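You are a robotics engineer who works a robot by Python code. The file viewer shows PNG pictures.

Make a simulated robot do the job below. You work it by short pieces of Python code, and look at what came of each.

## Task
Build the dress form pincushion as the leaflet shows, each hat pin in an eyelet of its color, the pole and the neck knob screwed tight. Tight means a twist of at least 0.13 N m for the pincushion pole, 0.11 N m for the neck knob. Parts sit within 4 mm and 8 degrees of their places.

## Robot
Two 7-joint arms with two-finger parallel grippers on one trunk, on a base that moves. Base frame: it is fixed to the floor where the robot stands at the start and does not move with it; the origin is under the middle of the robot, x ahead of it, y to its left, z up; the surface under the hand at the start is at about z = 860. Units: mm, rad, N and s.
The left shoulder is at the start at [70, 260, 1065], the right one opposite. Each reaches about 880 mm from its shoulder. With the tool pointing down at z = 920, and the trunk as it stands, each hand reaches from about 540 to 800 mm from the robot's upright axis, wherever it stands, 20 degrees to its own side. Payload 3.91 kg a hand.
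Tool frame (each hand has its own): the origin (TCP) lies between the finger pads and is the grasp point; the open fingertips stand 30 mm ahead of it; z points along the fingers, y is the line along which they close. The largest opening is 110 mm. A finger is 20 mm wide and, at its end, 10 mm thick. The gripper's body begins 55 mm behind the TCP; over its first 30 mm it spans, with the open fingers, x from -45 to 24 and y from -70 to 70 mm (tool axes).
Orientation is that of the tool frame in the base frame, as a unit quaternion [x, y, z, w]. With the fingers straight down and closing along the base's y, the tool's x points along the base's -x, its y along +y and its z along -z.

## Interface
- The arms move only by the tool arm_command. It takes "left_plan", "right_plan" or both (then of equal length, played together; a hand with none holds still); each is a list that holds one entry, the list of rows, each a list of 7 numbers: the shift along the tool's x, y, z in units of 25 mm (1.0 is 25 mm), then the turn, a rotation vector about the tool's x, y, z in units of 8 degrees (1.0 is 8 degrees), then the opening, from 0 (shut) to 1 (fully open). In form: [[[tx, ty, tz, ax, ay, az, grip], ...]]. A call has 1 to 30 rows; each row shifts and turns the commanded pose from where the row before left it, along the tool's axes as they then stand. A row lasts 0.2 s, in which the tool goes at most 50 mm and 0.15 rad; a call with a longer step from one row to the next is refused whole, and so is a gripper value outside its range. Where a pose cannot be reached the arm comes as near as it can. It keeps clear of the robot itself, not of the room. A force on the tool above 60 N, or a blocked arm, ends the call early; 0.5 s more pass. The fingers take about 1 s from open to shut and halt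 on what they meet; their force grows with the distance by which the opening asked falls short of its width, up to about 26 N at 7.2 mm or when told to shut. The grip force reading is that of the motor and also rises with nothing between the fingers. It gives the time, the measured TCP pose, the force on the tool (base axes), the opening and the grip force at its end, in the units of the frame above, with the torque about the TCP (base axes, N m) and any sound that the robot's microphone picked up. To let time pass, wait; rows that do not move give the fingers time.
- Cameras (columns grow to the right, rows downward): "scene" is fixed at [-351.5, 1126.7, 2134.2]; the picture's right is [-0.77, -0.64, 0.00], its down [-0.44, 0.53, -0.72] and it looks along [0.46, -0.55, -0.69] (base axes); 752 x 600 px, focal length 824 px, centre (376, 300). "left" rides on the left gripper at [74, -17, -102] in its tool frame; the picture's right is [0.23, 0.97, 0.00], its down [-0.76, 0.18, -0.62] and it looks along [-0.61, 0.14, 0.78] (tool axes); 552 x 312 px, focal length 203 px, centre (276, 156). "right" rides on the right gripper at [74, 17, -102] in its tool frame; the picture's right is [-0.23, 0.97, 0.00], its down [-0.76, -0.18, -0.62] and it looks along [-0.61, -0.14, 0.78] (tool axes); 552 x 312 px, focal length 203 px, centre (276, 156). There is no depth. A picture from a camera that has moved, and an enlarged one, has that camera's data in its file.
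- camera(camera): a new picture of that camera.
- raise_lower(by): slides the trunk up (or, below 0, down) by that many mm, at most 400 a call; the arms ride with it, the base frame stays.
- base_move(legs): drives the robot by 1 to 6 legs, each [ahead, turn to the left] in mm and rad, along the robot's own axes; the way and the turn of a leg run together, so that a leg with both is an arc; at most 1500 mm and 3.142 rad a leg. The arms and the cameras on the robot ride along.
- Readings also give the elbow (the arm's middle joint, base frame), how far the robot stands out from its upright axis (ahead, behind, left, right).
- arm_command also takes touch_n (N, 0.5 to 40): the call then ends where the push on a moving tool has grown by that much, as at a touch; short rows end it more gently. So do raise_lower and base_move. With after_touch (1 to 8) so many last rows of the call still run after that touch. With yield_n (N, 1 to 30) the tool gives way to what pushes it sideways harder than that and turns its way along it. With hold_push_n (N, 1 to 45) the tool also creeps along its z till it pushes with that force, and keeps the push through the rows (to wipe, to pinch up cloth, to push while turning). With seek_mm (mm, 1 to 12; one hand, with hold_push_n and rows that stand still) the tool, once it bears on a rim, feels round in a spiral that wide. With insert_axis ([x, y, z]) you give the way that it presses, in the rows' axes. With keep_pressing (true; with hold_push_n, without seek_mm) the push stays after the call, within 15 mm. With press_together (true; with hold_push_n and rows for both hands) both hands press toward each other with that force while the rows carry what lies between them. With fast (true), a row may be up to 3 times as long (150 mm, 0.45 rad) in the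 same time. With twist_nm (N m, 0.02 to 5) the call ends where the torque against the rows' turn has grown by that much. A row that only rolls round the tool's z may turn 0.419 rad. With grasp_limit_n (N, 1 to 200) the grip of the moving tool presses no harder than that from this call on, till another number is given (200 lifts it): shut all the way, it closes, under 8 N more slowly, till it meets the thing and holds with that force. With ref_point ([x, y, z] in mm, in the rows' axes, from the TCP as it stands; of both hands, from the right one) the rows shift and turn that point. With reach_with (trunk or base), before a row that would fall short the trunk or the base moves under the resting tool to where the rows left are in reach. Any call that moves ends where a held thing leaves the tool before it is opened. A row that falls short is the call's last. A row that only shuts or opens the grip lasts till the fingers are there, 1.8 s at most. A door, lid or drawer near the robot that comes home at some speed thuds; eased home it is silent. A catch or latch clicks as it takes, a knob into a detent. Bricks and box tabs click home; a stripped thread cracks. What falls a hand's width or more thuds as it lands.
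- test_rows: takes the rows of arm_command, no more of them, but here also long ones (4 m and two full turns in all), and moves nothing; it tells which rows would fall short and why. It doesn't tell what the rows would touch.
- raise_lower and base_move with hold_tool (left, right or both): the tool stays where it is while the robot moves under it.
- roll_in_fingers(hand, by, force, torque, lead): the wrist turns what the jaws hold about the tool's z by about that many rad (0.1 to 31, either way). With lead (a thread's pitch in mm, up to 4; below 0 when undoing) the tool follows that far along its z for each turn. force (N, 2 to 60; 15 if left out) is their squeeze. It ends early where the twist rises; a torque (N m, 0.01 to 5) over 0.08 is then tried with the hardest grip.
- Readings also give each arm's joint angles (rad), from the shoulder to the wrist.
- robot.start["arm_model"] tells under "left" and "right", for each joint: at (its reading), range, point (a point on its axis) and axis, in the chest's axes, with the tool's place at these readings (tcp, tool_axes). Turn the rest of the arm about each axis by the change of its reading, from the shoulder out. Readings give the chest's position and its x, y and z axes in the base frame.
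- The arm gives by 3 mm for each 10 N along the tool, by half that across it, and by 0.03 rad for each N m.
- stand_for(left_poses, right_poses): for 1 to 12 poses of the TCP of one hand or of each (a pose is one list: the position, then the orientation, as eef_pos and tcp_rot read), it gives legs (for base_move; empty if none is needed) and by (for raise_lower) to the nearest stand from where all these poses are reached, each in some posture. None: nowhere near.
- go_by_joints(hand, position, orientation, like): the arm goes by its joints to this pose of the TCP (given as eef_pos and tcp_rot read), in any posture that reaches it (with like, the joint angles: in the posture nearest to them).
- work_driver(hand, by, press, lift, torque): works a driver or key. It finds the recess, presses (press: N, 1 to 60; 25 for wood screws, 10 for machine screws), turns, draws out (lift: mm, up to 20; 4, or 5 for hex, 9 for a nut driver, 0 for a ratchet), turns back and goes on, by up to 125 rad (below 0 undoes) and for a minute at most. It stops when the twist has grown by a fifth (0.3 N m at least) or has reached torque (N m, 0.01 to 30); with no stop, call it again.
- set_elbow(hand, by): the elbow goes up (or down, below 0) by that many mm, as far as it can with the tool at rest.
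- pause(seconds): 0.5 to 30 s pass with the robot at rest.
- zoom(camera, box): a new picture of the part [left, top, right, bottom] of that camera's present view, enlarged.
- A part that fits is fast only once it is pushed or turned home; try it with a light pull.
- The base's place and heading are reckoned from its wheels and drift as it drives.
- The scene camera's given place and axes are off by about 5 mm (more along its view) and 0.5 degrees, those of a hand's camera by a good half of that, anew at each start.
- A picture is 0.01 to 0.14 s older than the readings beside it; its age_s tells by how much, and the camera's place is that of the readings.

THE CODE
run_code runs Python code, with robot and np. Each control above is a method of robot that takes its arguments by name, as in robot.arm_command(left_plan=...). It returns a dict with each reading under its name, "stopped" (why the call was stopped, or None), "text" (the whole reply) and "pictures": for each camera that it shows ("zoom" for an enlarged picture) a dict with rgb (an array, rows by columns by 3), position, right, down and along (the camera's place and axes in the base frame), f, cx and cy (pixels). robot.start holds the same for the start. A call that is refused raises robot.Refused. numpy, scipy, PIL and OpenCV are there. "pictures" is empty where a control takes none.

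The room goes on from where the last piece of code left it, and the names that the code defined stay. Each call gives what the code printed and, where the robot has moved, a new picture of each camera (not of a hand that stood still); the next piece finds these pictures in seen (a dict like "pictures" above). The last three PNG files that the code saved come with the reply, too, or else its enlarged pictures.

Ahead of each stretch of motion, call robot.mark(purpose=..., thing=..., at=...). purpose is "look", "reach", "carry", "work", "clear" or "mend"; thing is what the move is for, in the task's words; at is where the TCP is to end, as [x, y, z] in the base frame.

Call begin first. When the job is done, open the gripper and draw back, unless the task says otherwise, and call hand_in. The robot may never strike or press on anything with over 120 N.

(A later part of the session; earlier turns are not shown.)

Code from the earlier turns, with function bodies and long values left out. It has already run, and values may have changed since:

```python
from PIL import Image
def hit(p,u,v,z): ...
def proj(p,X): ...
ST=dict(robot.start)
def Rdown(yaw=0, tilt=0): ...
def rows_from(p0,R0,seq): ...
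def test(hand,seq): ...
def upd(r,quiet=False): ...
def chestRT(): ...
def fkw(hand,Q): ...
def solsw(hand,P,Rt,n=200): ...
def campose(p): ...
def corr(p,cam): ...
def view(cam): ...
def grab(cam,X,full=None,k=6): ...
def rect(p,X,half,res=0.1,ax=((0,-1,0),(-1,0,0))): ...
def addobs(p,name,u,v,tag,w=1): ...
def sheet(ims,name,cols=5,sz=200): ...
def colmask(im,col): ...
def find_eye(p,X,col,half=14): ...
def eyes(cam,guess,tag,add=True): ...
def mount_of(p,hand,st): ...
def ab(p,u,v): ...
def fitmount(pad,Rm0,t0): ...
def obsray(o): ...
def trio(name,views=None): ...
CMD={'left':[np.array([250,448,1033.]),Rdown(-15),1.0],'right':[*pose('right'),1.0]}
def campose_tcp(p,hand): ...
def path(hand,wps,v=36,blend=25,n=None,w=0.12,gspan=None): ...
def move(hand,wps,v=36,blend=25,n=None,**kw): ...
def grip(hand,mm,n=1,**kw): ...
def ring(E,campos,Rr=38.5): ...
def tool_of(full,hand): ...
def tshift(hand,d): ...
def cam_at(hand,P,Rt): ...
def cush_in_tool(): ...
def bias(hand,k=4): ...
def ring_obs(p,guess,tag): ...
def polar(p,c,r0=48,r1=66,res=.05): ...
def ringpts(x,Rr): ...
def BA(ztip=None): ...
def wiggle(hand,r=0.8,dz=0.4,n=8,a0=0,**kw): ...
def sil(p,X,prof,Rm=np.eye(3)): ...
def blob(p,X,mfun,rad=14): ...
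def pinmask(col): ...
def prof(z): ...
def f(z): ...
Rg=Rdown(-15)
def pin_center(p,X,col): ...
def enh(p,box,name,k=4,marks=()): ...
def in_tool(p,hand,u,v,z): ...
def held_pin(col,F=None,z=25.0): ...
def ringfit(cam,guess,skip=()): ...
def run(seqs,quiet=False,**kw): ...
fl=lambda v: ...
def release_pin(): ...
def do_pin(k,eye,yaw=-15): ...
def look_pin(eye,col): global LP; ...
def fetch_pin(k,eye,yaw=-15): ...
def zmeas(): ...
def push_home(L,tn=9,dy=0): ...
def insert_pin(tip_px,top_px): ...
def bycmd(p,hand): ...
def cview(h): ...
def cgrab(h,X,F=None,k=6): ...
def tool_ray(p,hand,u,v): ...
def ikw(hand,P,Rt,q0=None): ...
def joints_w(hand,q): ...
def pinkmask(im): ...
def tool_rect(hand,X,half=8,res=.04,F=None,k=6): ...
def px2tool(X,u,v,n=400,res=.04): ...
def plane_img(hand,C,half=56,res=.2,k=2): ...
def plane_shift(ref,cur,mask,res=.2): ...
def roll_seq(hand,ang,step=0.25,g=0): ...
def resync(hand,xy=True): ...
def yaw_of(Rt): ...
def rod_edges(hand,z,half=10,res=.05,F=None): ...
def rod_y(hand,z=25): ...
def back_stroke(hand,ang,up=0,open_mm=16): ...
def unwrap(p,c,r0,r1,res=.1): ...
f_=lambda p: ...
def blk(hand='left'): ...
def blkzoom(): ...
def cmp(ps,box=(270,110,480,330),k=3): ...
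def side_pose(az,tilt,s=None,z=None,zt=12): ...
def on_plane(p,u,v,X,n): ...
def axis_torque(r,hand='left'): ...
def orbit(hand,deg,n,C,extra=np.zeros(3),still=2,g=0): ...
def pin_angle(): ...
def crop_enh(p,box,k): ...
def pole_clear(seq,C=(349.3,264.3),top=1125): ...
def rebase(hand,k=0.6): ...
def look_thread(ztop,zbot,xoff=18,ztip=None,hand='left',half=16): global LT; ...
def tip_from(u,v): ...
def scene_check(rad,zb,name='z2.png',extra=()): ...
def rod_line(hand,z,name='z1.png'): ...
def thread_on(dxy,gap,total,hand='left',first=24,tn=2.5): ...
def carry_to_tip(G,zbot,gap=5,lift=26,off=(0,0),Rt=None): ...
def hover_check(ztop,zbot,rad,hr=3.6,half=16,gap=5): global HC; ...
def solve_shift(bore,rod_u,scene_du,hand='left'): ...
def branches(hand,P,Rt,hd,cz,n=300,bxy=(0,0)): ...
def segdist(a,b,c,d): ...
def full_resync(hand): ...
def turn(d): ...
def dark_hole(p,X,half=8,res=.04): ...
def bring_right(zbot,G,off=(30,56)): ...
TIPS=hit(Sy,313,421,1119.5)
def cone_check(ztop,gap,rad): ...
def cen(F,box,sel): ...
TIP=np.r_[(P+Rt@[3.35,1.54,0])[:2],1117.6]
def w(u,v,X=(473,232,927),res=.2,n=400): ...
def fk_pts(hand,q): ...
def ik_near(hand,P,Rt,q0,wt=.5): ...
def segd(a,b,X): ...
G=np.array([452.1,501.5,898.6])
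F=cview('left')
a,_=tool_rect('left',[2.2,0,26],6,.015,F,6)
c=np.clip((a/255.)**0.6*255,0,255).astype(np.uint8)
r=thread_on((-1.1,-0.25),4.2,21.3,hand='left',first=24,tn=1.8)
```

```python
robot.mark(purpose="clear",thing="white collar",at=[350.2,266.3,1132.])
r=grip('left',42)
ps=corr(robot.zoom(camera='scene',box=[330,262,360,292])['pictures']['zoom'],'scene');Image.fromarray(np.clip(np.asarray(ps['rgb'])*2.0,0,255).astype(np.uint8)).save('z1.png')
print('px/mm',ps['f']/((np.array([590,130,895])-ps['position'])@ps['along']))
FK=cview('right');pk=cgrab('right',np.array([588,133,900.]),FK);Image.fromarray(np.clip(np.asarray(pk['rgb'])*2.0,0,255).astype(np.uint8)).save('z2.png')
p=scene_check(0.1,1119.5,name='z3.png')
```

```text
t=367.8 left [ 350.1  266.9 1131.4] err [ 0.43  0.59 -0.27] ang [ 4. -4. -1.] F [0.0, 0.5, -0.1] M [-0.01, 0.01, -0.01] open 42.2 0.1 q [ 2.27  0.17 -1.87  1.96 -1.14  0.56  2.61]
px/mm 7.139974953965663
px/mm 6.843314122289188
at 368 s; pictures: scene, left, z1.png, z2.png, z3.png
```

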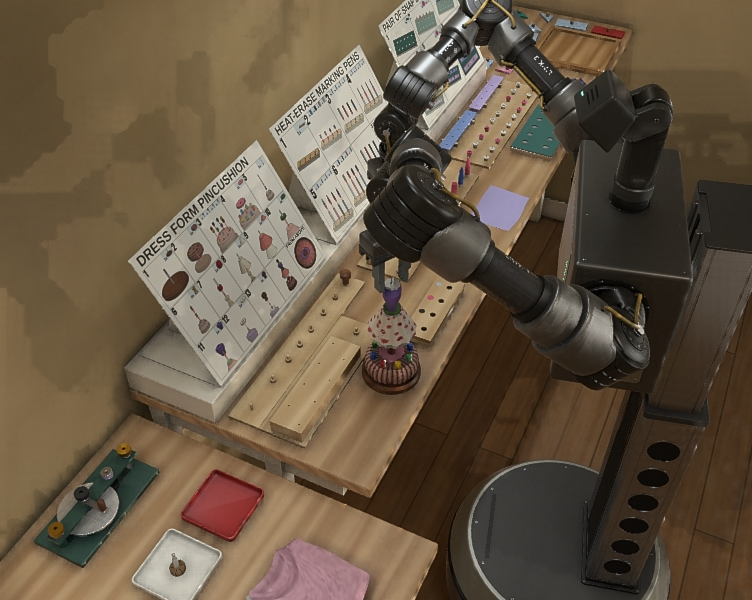

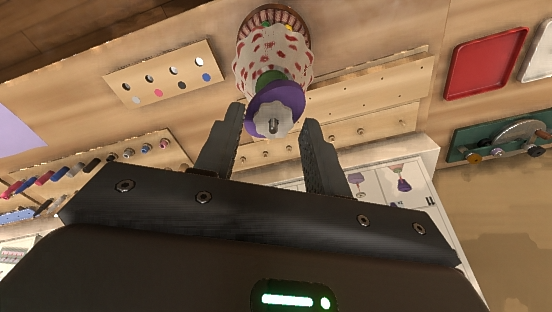

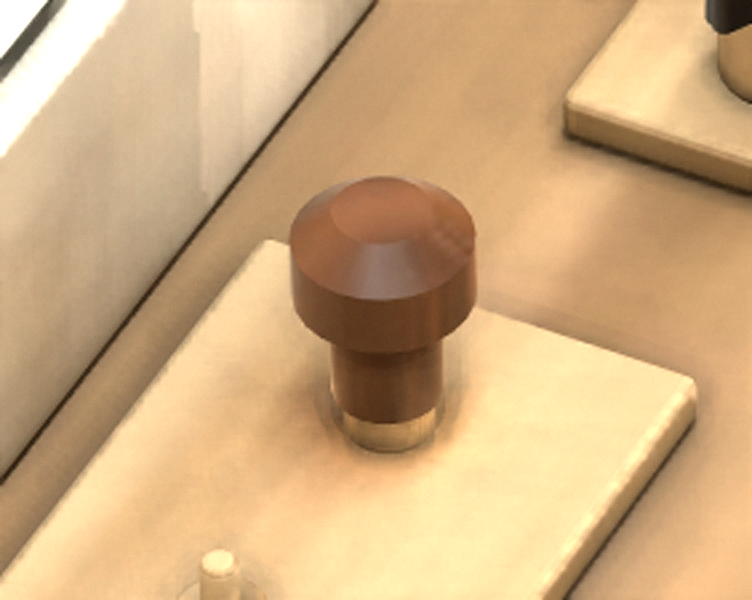

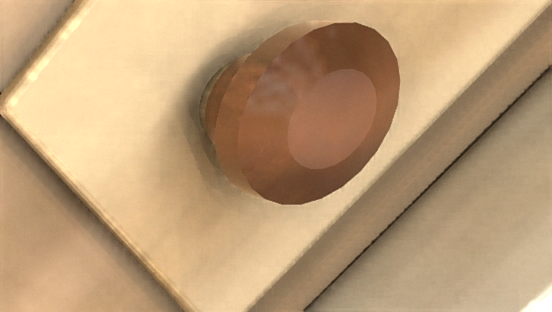

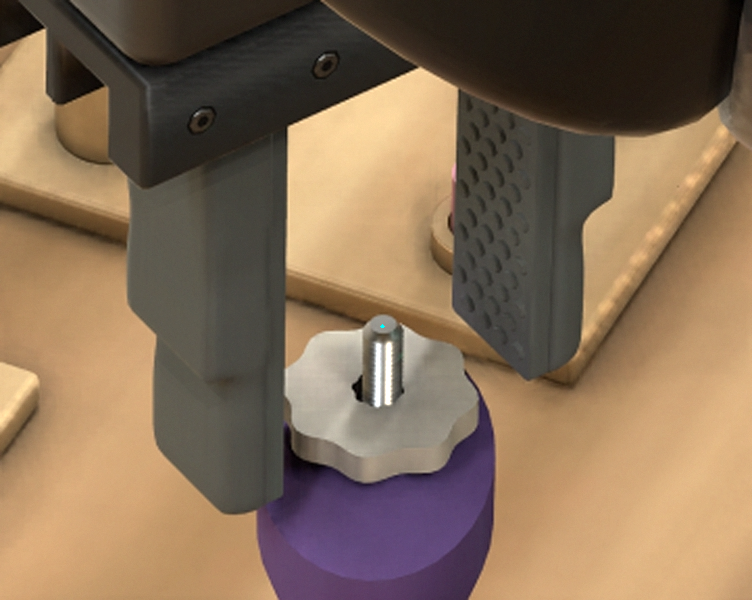

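```python
for z in (905,906.8,909): print(z,hit(pk,332,119,z),hit(ps,383,209,z))
SC=corr(robot.camera(camera='scene')['pictures']['scene'],'scene')
S3=np.array([[350,264,z] for z in np.linspace(880,1160,8)]);cam=SC['position']
q0=np.array(ST['left_joint angles'])
def occl(W):
    best=1e9
    for X in S3:
        for i in (1,2,3,4,5,6):
            for t in np.linspace(0,1,8): best=min(best,segd(cam,X,W[i]+t*(W[i+1]-W[i])))
    return best
for Pk,yw in [((262,618,985),-11),((200,680,1050),0),((120,700,1050),10),((60,700,1050),20),((150,750,1050),10),((0,720,1080),20),((330,640,1120),0),((400,600,1150),0)]:
    q=q0.copy()
    for t in np.linspace(.2,1,5): q=ik_near('left',CMD['left'][0]*(1-t)+t*np.array(Pk),Rdown(-15*(1-t)+t*yw),q)
    W=fk_pts('left',q)[0];print(Pk,yw,q.round(2),W[3].round(),round(occl(W)),test('left',[(CMD['left'][0]+[0,0,30],Rg),(np.array(Pk,float),Rdown(yw))])[:60])
```

```text
905 [588.84 139.71 905.  ] [593.17 132.12 905.  ]
906.8 [588.17 139.09 906.8 ] [591.79 133.57 906.8 ]
909 [587.34 138.34 909.  ] [590.1  135.36 909.  ]
(262, 618, 985) -11 [ 2.09  0.79 -2.37  1.7  -1.11  0.31  1.71] [  38.  606. 1337.] 34 every row is in reach
(200, 680, 1050) 0 [ 2.28  0.92 -2.43  1.61 -1.29  0.39  1.63] [ -28.  611. 1358.] 41 every row is in reach
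(120, 700, 1050) 10 [ 2.39  1.13 -2.42  1.68 -1.45  0.3   1.66] [-105.  621. 1331.] 81 every row is in reach
(60, 700, 1050) 20 [ 2.48  1.32 -2.37  1.75 -1.63  0.22  1.76] [-162.  619. 1295.] 99 left hand would fall short: row 2 (row 2: joint 3, 5 at its 
(150, 750, 1050) 10 [ 2.3   0.98 -2.52  1.39 -1.33  0.43  1.51] [ -50.  617. 1347.] 78 every row is in reach
(0, 720, 1080) 20 [ 2.62  1.43 -2.3   1.65 -1.88  0.15  1.56] [-196.  613. 1272.] 113 left hand would fall short: row 2 (row 2: joint 3, 5 at its 
(330, 640, 1120) 0 [ 2.24  0.52 -2.46  1.29 -1.24  0.69  1.69] [  98.  546. 1408.] 11 every row is in reach
(400, 600, 1150) 0 [ 2.21  0.28 -2.55  1.07 -1.2   0.9   1.72] [ 165.  487. 1417.] 4 every row is in reach
at 368 s; pictures: scene
```

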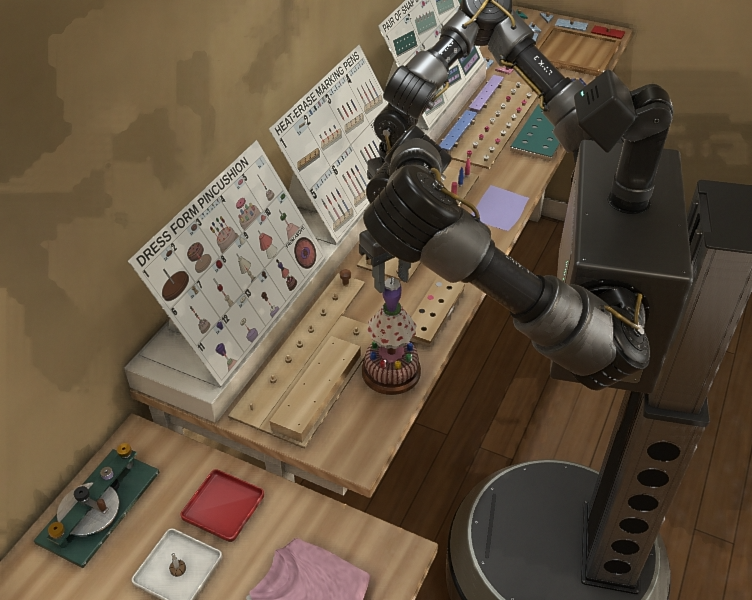

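```python
n=16;p0=CMD['left'][0]
sl=path('left',[(p0+[0,0,38],None,None),(p0+[-25,70,40],None,None),([130,690,1030],Rdown(5),50/110)],v=36,blend=24,n=n)
K=np.array([588.2,139.1,955.])
sr=path('right',[([586,130,1025],Rdown(-18),None),(K,Rg,40/110)],v=36,blend=45,n=n-5);sr=[tuple(CMD['right'])]*5+sr
for p,Rm,g in sl[:6]: print(np.round(Rm.T@(TIP-p),1))
print([round(np.linalg.norm(a[0]-b[0])) for a,b in zip(sl,sr)])
t=robot.test_rows(right_plan=[rows_from(*CMD['right'][:2],sr)],left_plan=[rows_from(*CMD['left'][:2],sl)])['text'];print(t)
assert 'every row' in t
robot.mark(purpose="reach",thing="neck knob",at=[588.2,139.1,916.])
r=run({'left':sl,'right':sr})
FK2=cview('right')
a,_=tool_rect('right',[0,0,955-906.8],20,.05,FK2,5);Image.fromarray(a).save('z1.png')
```

```text
[ 3.3  0.3 29.5]
[-1.6 -6.8 50.9]
[-22.3 -36.8  53.9]
[-44.7 -67.2  50.8]
[-66.5 -96.   38.8]
[ -86.8 -126.    26. ]
[342, 356, 390, 424, 456, 484, 507, 528, 550, 572, 596, 624, 656, 688, 710, 720]
every row is in reach
t=371.9 left [ 129.4  691.  1029.6] err [-0.02  0.65 -0.06] ang [-1. -5. -8.] F [-0.4, 0.0, 0.2] M [-0.01, 0.03, 0.01] open 50.2 0.0 q [ 2.35  1.13 -2.43  1.73 -1.38  0.28  1.64]
t=371.9 right [587.9 138.5 956.5] err [-0.31 -0.52  0.56] ang [0. 2. 1.] F [0.0, -0.5, 0.5] M [0.0, 0.0, 0.02] open 40.1 0.1 q [ 1.92  0.23 -2.25  1.52 -0.99  0.37 -2.65]
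at 372 s; pictures: scene, right, left, z1.png
```

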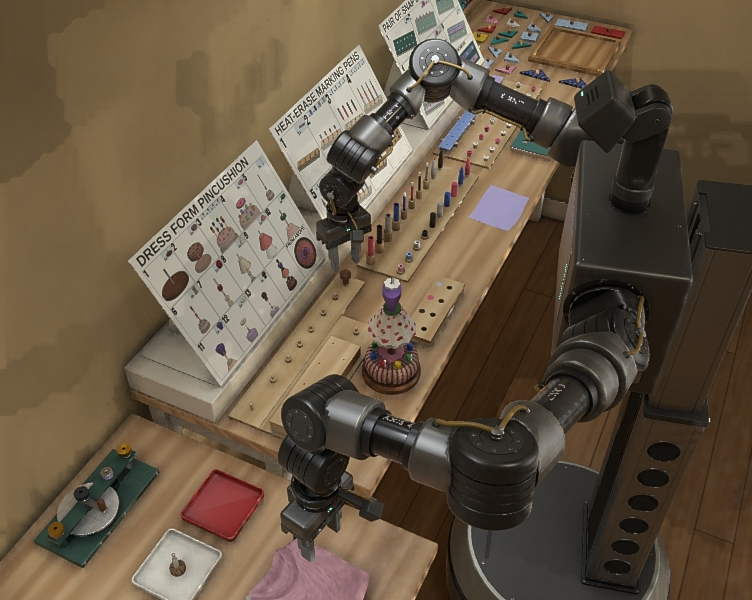

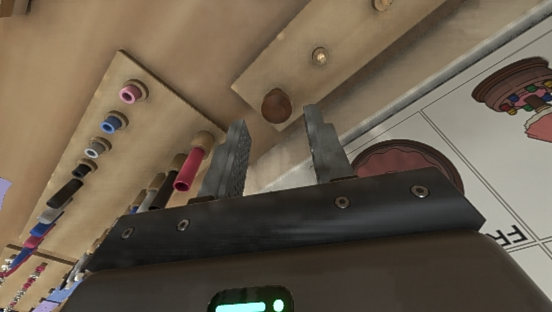

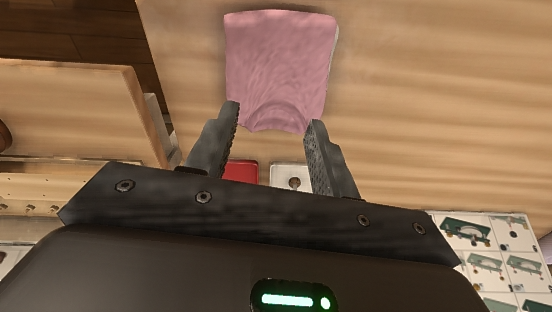

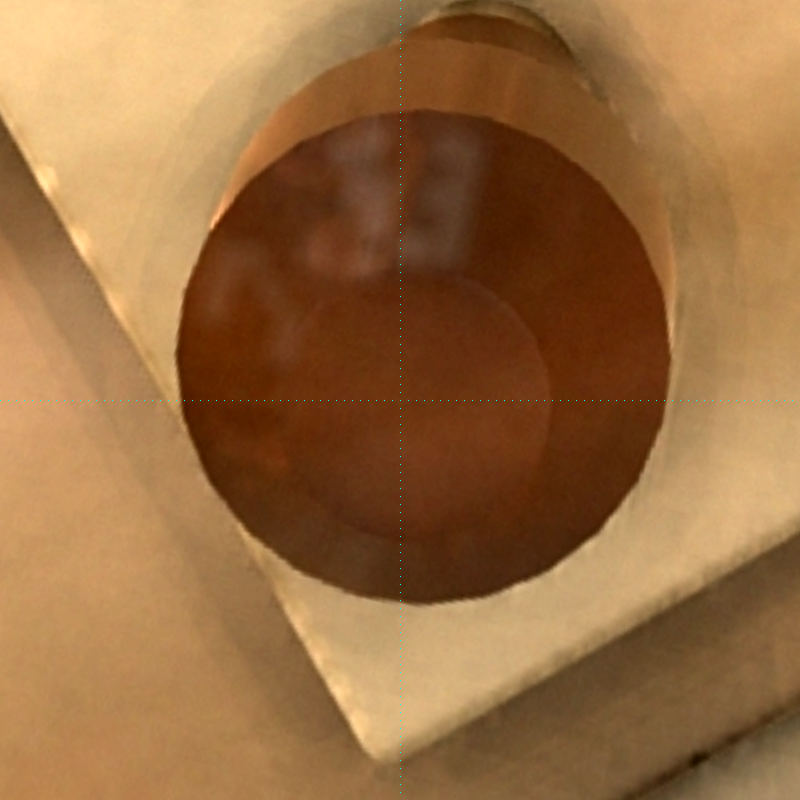

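```python
G=tshift('right',[-0.8,0.5,0]);G[2]=915
r=move('right',[(G,None,36/110)],v=16);assert not r['stopped']
r=grip('right',0,grasp_limit_n=200)
FK3=cview('right')
a,_=tool_rect('right',[0,0,14.5],20,.05,FK3,5);Image.fromarray(a).save('z1.png')
```

```text
t=373.3 right [588.8 138.  915.5] err [-0.14 -0.36  1.1 ] ang [0. 2. 1.] F [-0.4, 0.7, 0.3] M [0.0, -0.05, -0.01] open 36.9 0.1 q [ 1.84  0.21 -2.27  1.49 -0.95  0.32 -2.67]
t=373.9 right [588.8 138.2 915.4] err [-0.09 -0.23  1.01] ang [0. 2. 1.] F [-0.9, -0.3, -0.2] M [-0.01, 0.01, 0.04] open 24.7 26.4 q [ 1.84  0.21 -2.27  1.49 -0.95  0.32 -2.67]
at 374 s; pictures: scene, right, z1.png
```

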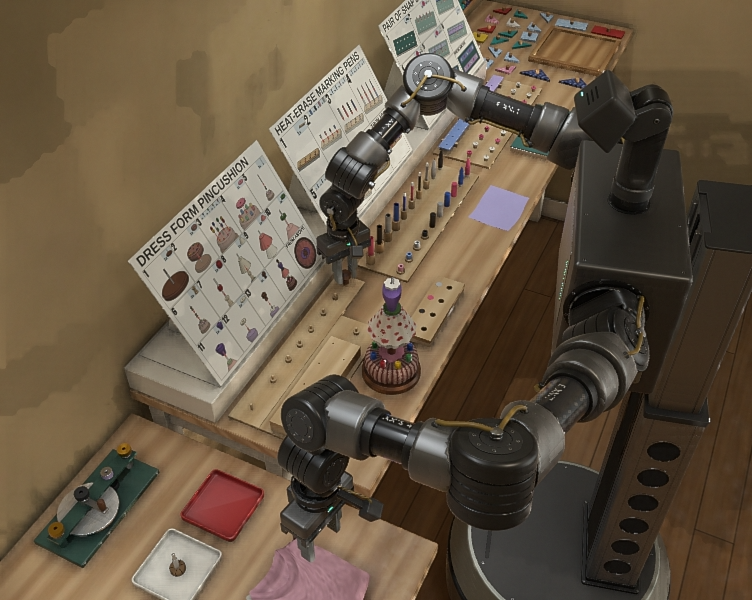

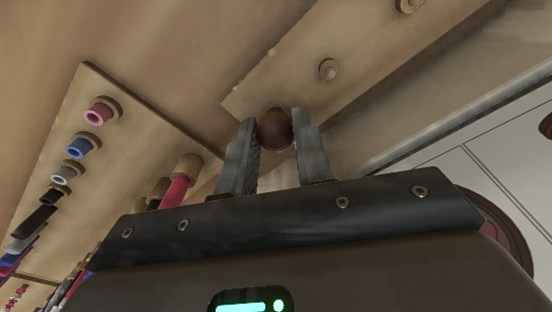

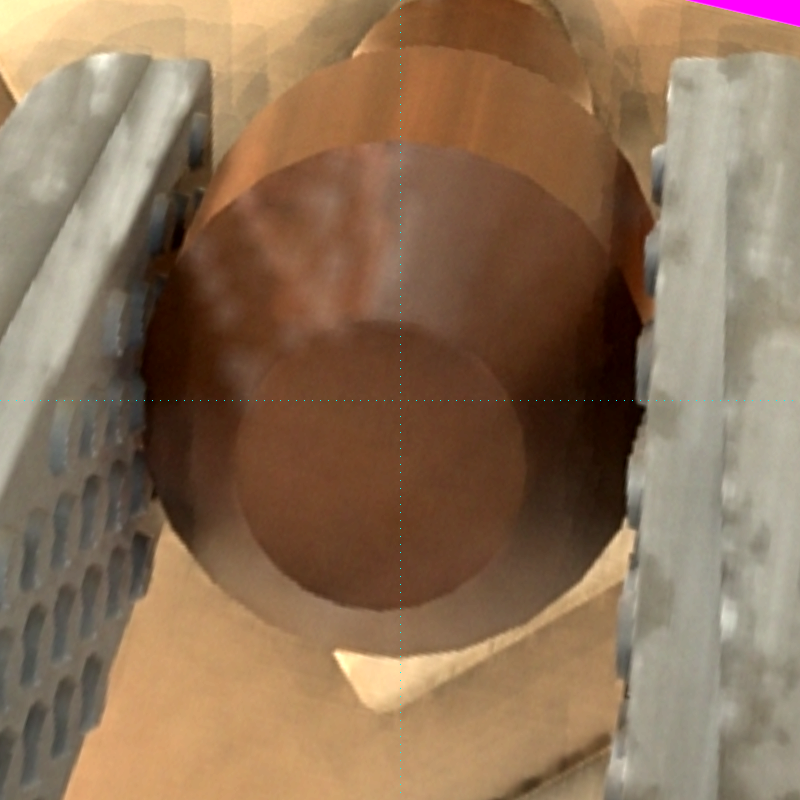

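```python
TR=np.array([347.7,267.25,1117.]);G=CMD['right'][0].copy()
H1=TR-Rg@[25,0,0]+[0,0,43+9];u=(G-H1)*[1,1,0];u/=np.linalg.norm(u)
sr=path('right',[(G+[0,0,35],None,None),(np.r_[(0.8*G+0.2*H1)[:2],1080],None,None),(H1+u*55+[0,0,8],None,None),(H1,None,None)],v=34,blend=30)
print(len(sr),pole_clear(sr,C=TR[:2],top=1121))
t=robot.test_rows(right_plan=[rows_from(*CMD['right'][:2],sr)])['text'];print(t);assert 'every row' in t
robot.mark(purpose="carry",thing="neck knob",at=[347.7,267.2,1160.])
r=run({'right':sr});assert not r['stopped']
look_thread(15,43,hand='right',half=18)
```

```text
14 [173. 171. 160. 148. 136. 127. 115. 107. 109. 120. 120. 112. 105. 103.]
every row is in reach
t=377.2 right [ 371.   259.9 1171.3] err [ 0.26 -0.97  1.96] ang [1. 3. 0.] F [0.5, -0.7, -0.1] M [-0.01, 0.0, -0.01] open 24.5 26.1 q [ 2.31 -0.12 -1.85  1.56 -1.19  0.74 -2.23]
Xb [25.6 -0.1 51.4]
at 377 s; pictures: scene, right, z1.png
```

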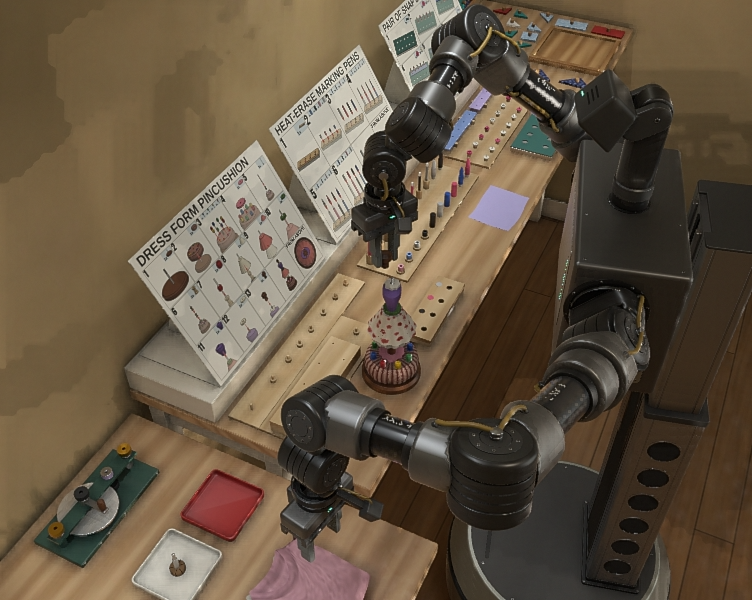

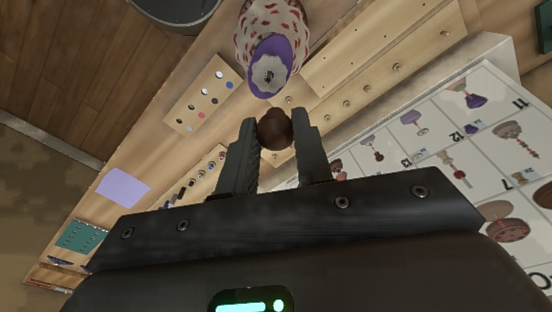

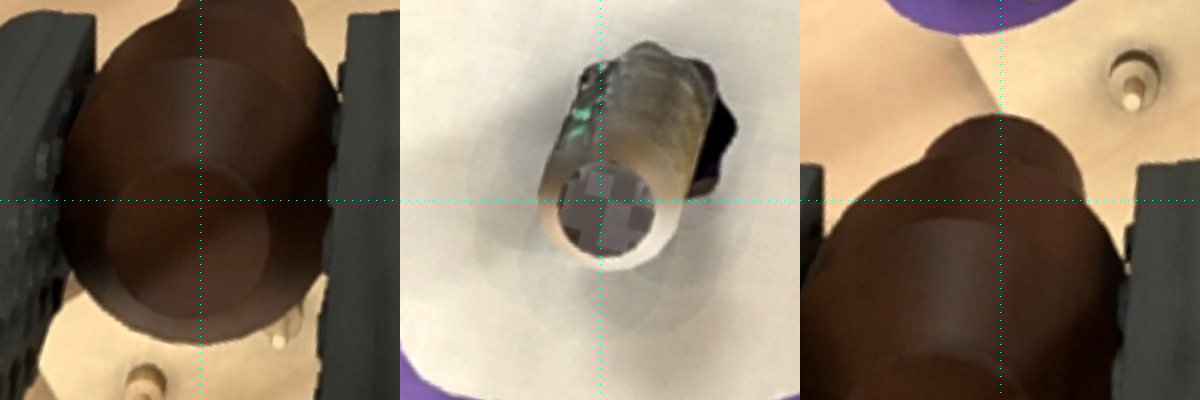

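```python
T=tshift('right',[24.65,-0.1,5.5])
r=move('right',[(tshift('right',[22,-0.1,1]),None,None),(T,None,None)],v=14,blend=5)
p=scene_check(7.8,1119.5+5)
print(proj(p,[TIPS[0],TIPS[1],1124.5]))
```

```text
t=378.5 right [ 346.1  264.4 1164.6] err [-0.89 -2.7   1.28] ang [2. 2. 2.] F [-0.3, 0.7, -0.3] M [-0.02, 0.02, -0.01] open 24.5 25.7 q [ 2.3  -0.14 -1.81  1.59 -1.19  0.72 -2.15]
px/mm 6.843314122289188
[383.02 301.09]
at 379 s; pictures: scene, right, z2.png
```

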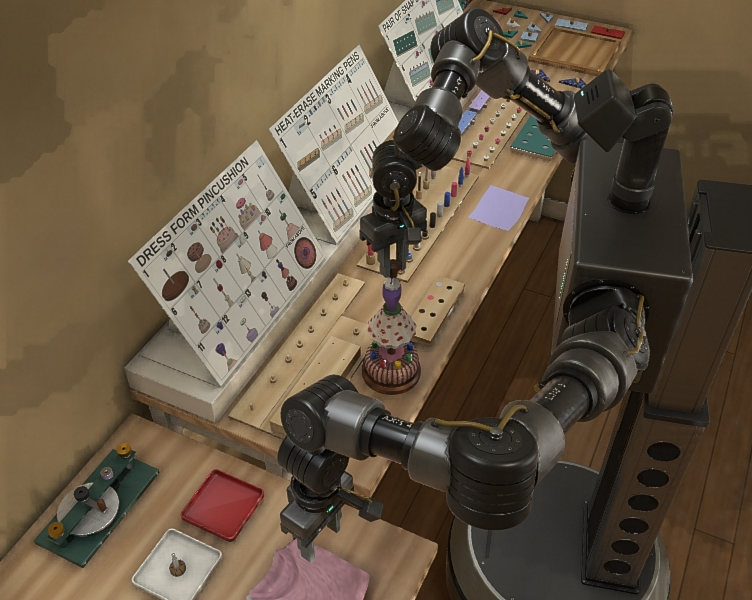

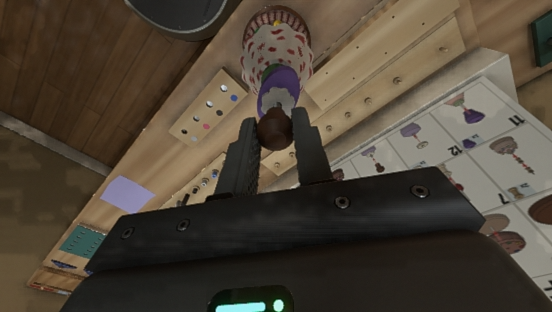

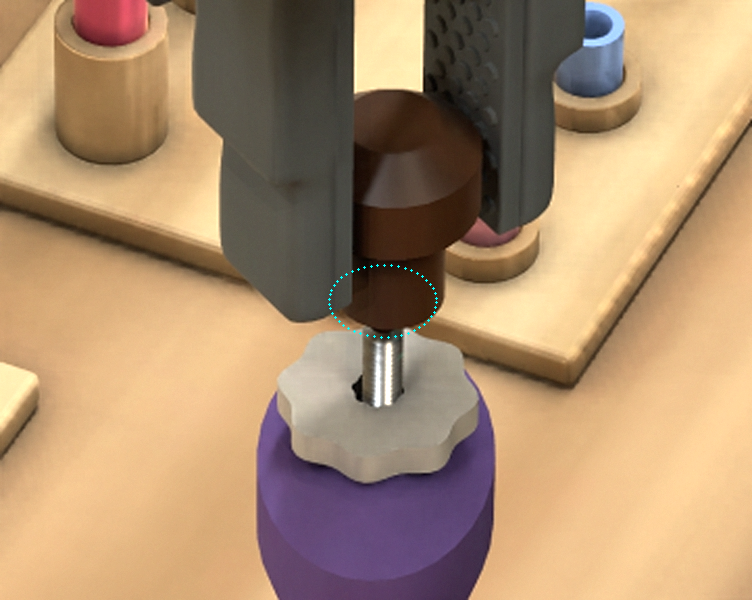

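```python
Pn,Rn,_=CMD['right'];Fn=cview('right')
zc=1104.0   # collar top, hand frame
pb_=LT['pb']
tipw=np.r_[(np.array(H1)+Rg@[25.24,0.14,0])[:2],H1[2]-51.4]
X=np.r_[Pn[:2],zc]
pn=cgrab('right',X,Fn)
ax=(Rn[:,1],-Rn[:,0])
a,_=rect(pb_,X,20,.05,ax=ax);b,_=rect(pn,X,20,.05,ax=ax)
for im in (a,b): im[400,::8]=(0,255,255);im[::8,400]=(0,255,255)
Image.fromarray(np.clip(np.hstack([a,b])*1.5,0,255).astype(np.uint8)).save('z1.png')
print(Pn,tipw)
```

```text
[ 348.01  267.06 1163.5 ] [ 347.5   267.45 1117.6 ]
at 379 s; pictures: z1.png
```

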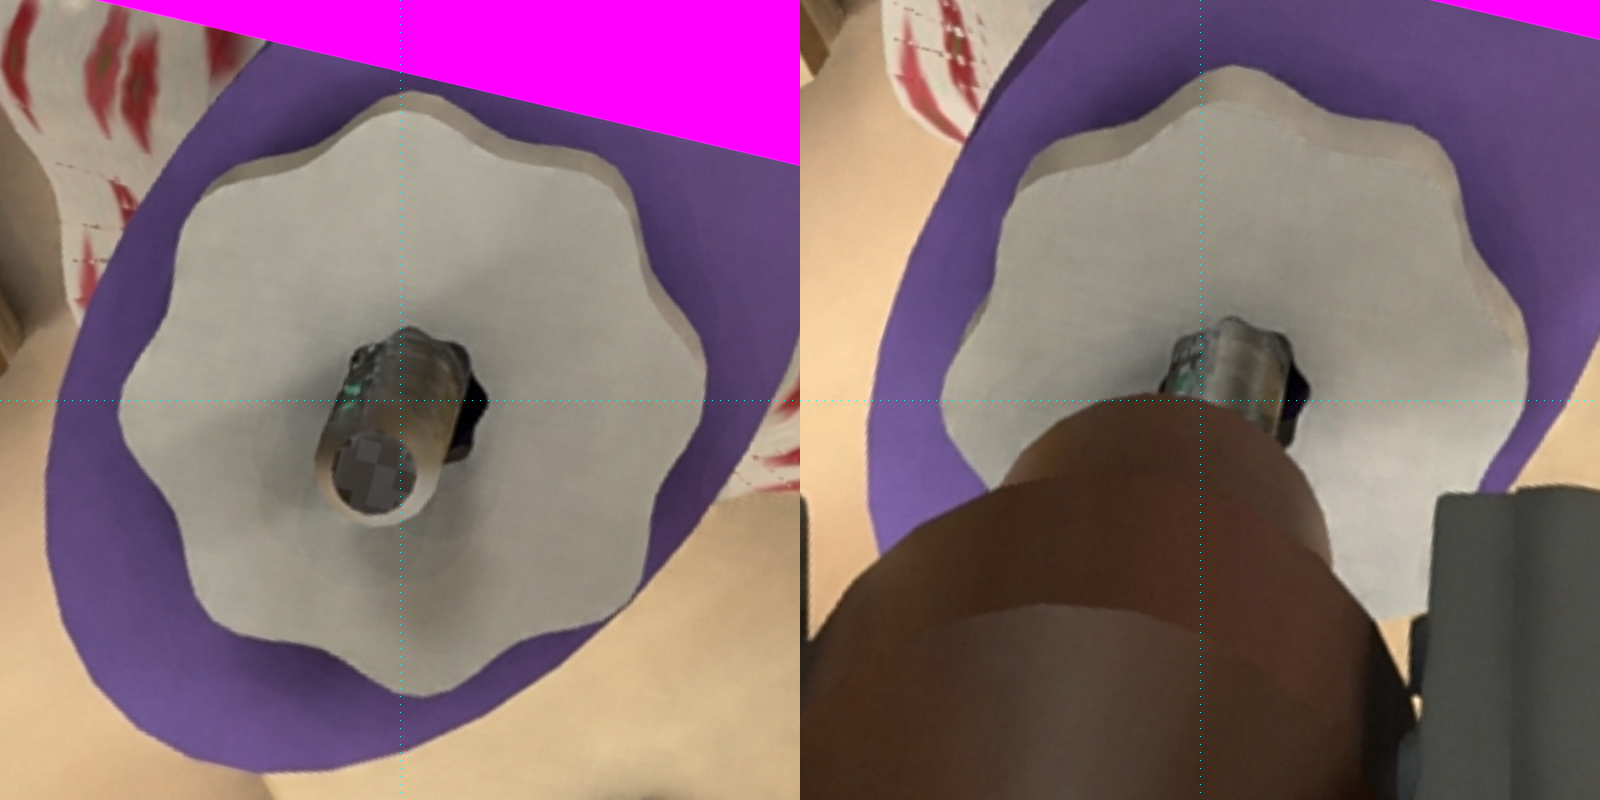

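```python
z_h=CMD['right'][0][2]
P,Rt,g=CMD['right'];p1=P+Rt@[0.1,1.2,0]
robot.mark(purpose="carry",thing="neck knob",at=[float(p1[0]),float(p1[1]),1148.])
r=run({'right':[(p1-[0,0,z],Rt,g) for z in (1.5,3.5,5.5,7.5,9.5,11.5,13.5,15.5,17.5,19.5)]},touch_n=2.5)
print('went',z_h-CMD['right'][0][2])
p=scene_check(7.8,1119.5+5.8-(z_h-CMD['right'][0][2]))
```

```text
t=380.9 right [ 349.2  267.5 1150.2] err [ 0.42 -0.97  0.4 ] ang [1. 2. 1.] F [0.0, -0.9, -0.4] M [0.01, -0.01, 0.03] open 24.5 26.5 q [ 2.27 -0.15 -1.82  1.6  -1.18  0.68 -2.14]
   ["stopped in row 9 (right hand): the force on the tool changed by as much as was asked; the commanded pose now lies on the row's line, as far along as t"]
went 13.42448862600395
px/mm 6.843314122289188
at 381 s; pictures: scene, right, z2.png
```

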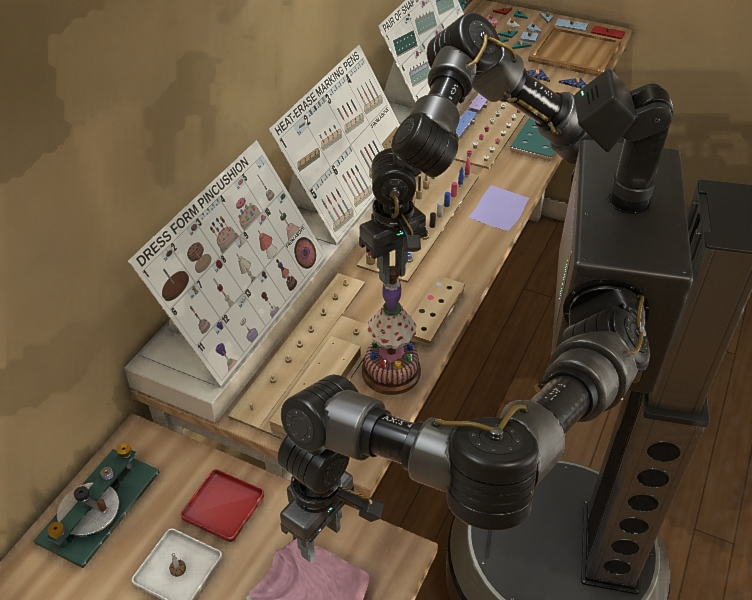

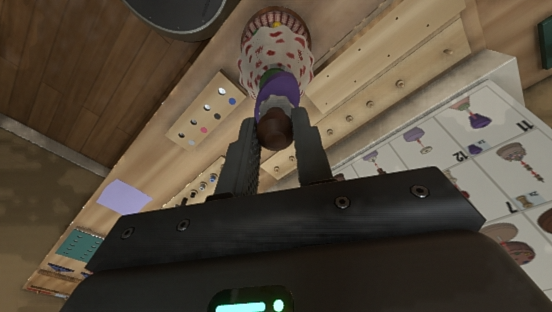

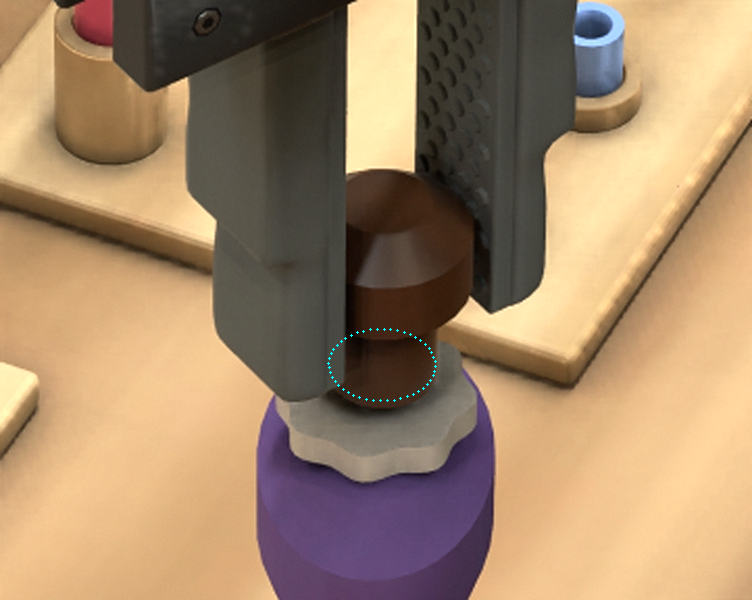

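```python
BOX=[350,320,435,400]
ref=robot.zoom(camera='scene',box=BOX)['pictures']['zoom']
def knob_pic(name='z1.png'):
    p=corr(robot.zoom(camera='scene',box=[362,252,422,300])['pictures']['zoom'],'scene');a=np.clip(np.asarray(p['rgb']).astype(float)*1.7,0,255).astype(np.uint8)
    z=np.asarray(robot.zoom(camera='scene',box=BOX)['pictures']['zoom']['rgb']).astype(float)
    d=np.clip(128+2*(z-np.asarray(ref['rgb']).astype(float)),0,255).astype(np.uint8);z=np.clip(z*1.5,0,255).astype(np.uint8)
    Image.fromarray(np.hstack([a[:,180:580],z[:,126:626],d[:,126:626]])).save(name);return p
robot.mark(purpose="work",thing="neck knob",at=[348.3,268.2,1146.])
sq=roll_seq('right',4.95,0.25)
print(robot.test_rows(right_plan=[rows_from(*CMD['right'][:2],sq)])['text'])
r=run({'right':sq},hold_push_n=6,twist_nm=0.09)
p=knob_pic()
```

```text
every row is in reach
t=385.4 right [ 348.1  267.4 1147.4] err [-1.18 -1.2  -1.44] ang [6. 3. 2.] F [1.3, 3.0, 7.2] M [0.01, -0.08, 0.02] open 24.5 26.0 q [ 2.11 -0.14 -1.58  1.54 -1.48  0.53  2.71]
at 385 s; pictures: scene, right, z1.png
```

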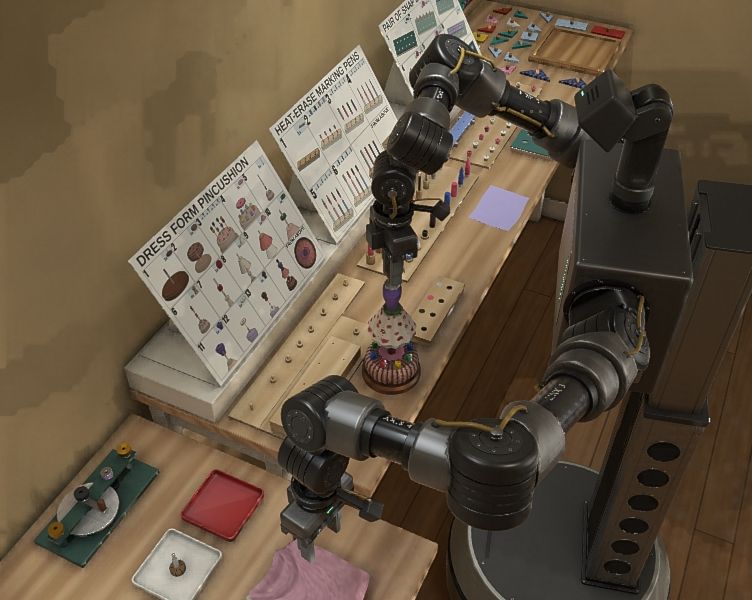

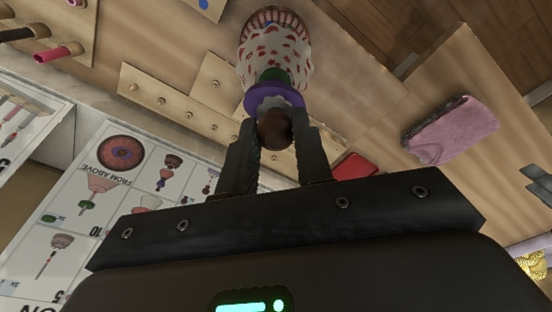

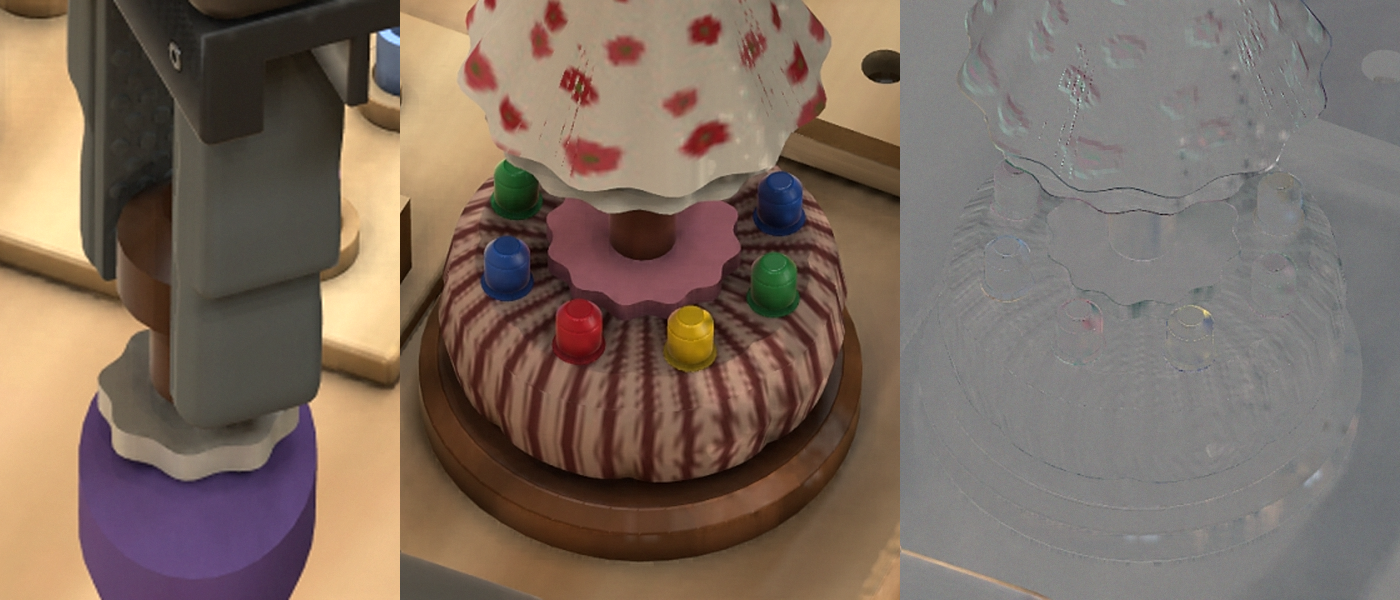

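```python
r=back_stroke('right',5.5,up=1.8,open_mm=34)
p=knob_pic('z1.png')
a,_=tool_rect('right',[0,0,15],20,.05,cview('right'),5);Image.fromarray(a).save('z2.png')
```

```text
t=389.7 right [ 347.4  266.8 1149.1] err [-0.31 -1.79 -1.22] ang [1. 6. 6.] F [0.8, 0.2, 0.3] M [-0.01, 0.01, -0.01] open 34.4 0.1 q [ 2.52 -0.22 -2.18  1.68 -0.57  0.82 -2.45]
at 390 s; pictures: scene, right, z1.png, z2.png
```

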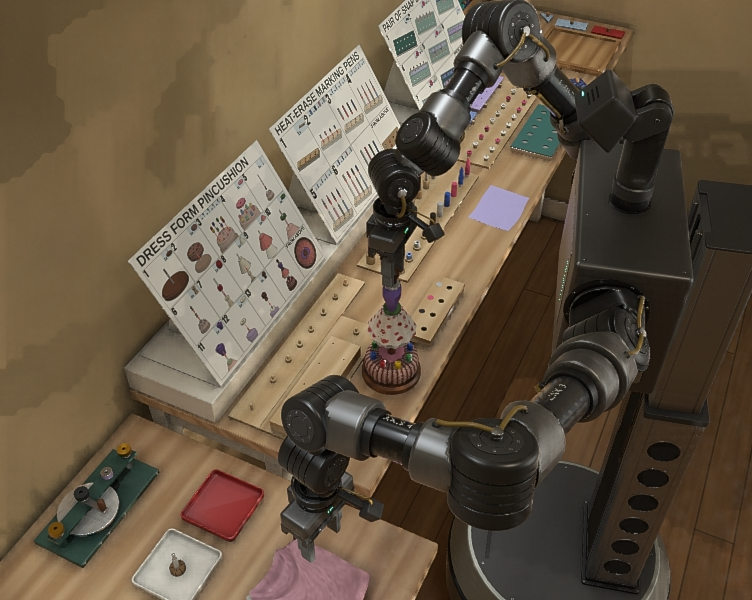

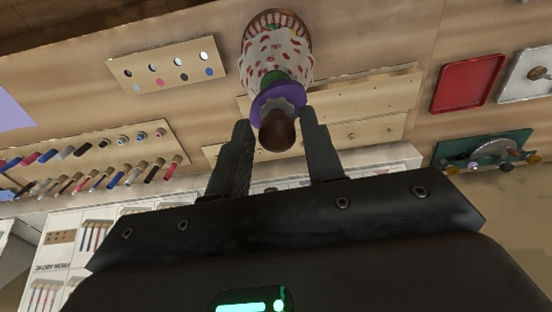

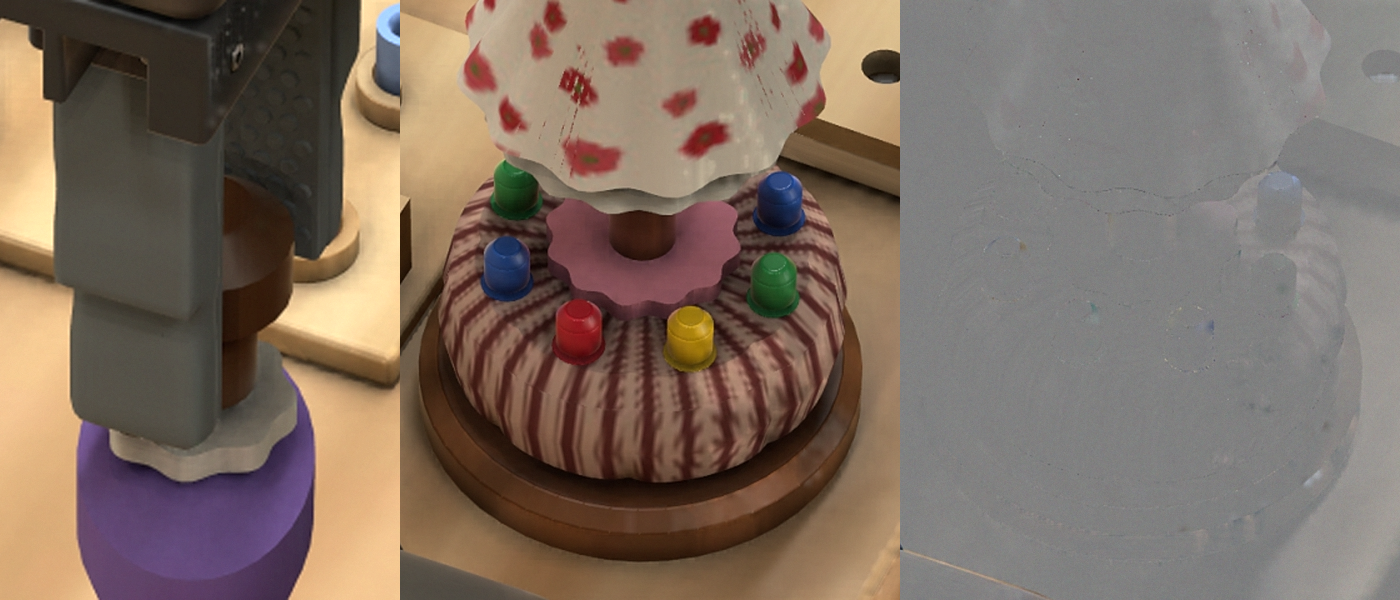

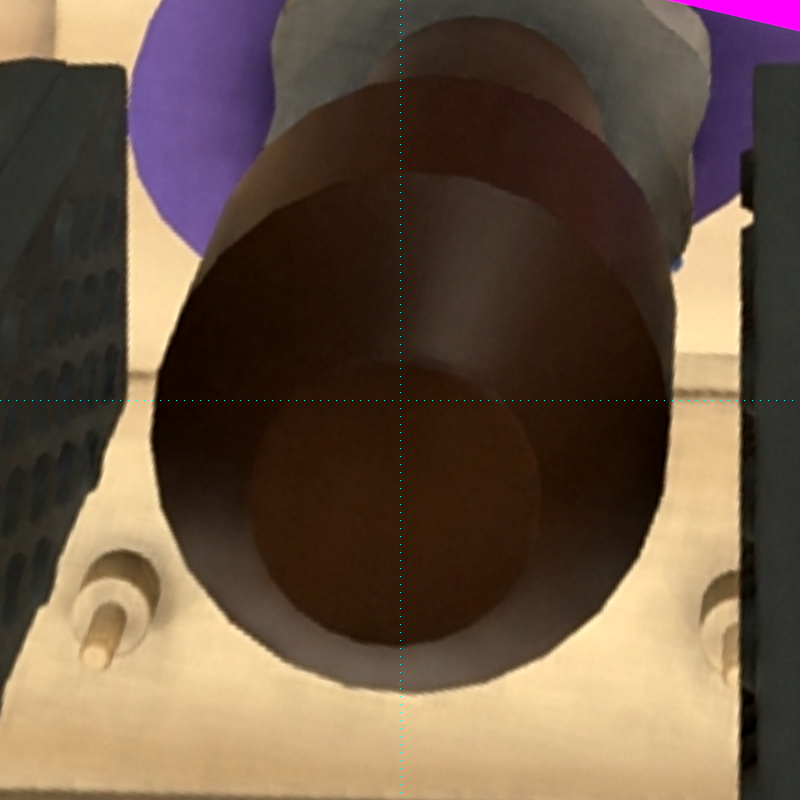

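```python
def close_and_stroke(d,ang,step,push,tw):
    P,Rt,_=CMD['right'];r=run({'right':[(P+Rt@np.array(d,float),Rt,28/110),(P+Rt@np.array(d,float),Rt,0)]})
    return run({'right':roll_seq('right',ang,step)},hold_push_n=push,twist_nm=tw)
r=close_and_stroke([-0.7,0.9,-0.5],5.6,0.25,6,0.09)
p=knob_pic()
```

```text
t=390.5 right [ 347.5  266.7 1150.2] err [-0.98 -1.93 -0.86] ang [2. 5. 5.] F [-1.7, -1.9, 0.0] M [-0.04, 0.04, 0.02] open 24.9 26.0 q [ 2.52 -0.23 -2.18  1.68 -0.57  0.83 -2.45]
t=395.8 right [ 348.2  265.6 1147.9] err [-0.64 -2.87 -2.63] ang [1. 1. 4.] F [-0.9, 0.4, 5.4] M [-0.01, 0.04, -0.02] open 24.9 26.1 q [ 2.11 -0.14 -1.59  1.54 -1.48  0.54  2.8 ]
  resync right
at 396 s; pictures: scene, right, z1.png
```

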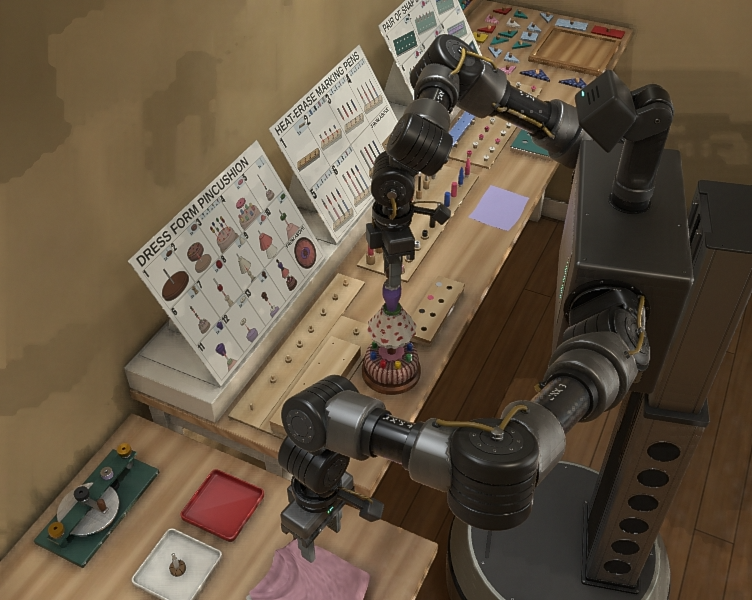

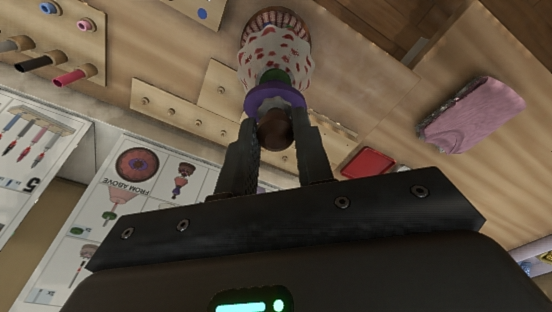

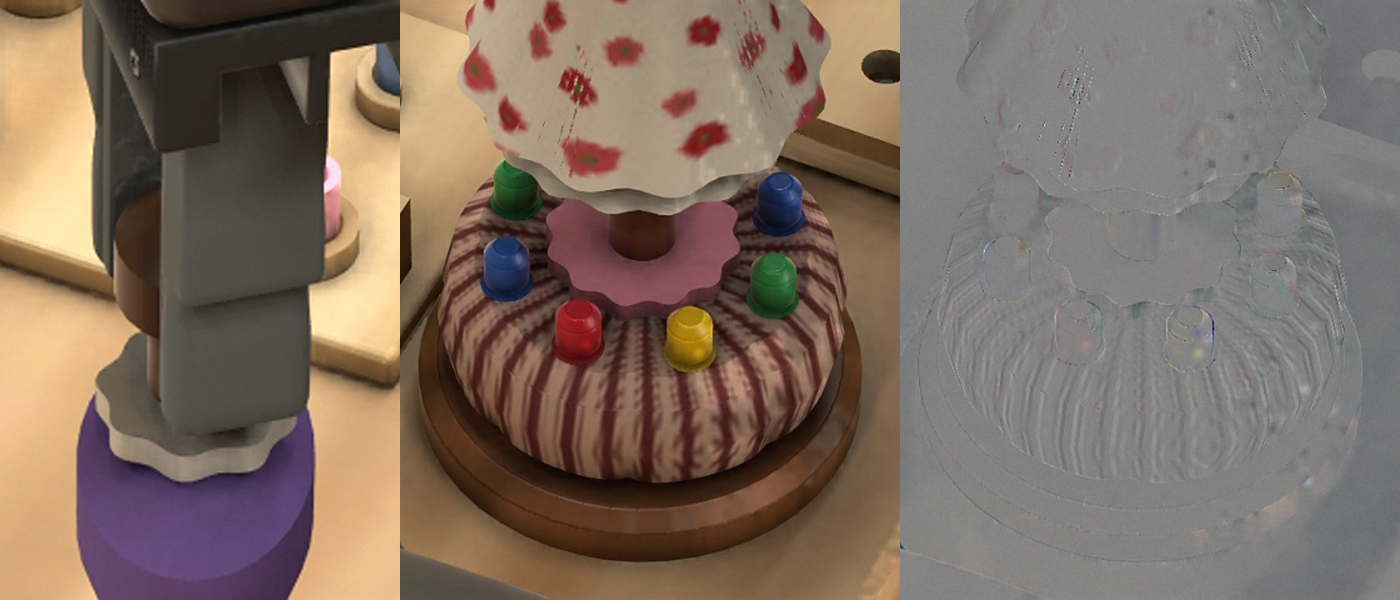

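```python
r=back_stroke('right',5.6,up=1.6,open_mm=34)
p=knob_pic('z1.png')
a,_=tool_rect('right',[0,0,15],20,.05,cview('right'),5);Image.fromarray(a).save('z2.png')
```

```text
t=400.3 right [ 348.8  266.6 1148.3] err [ 0.87  0.55 -1.02] ang [1. 3. 0.] F [-1.1, 0.7, 0.4] M [0.0, -0.01, -0.04] open 34.0 0.0 q [ 2.51 -0.23 -2.18  1.68 -0.58  0.82 -2.45]
at 400 s; pictures: scene, right, z1.png, z2.png
```

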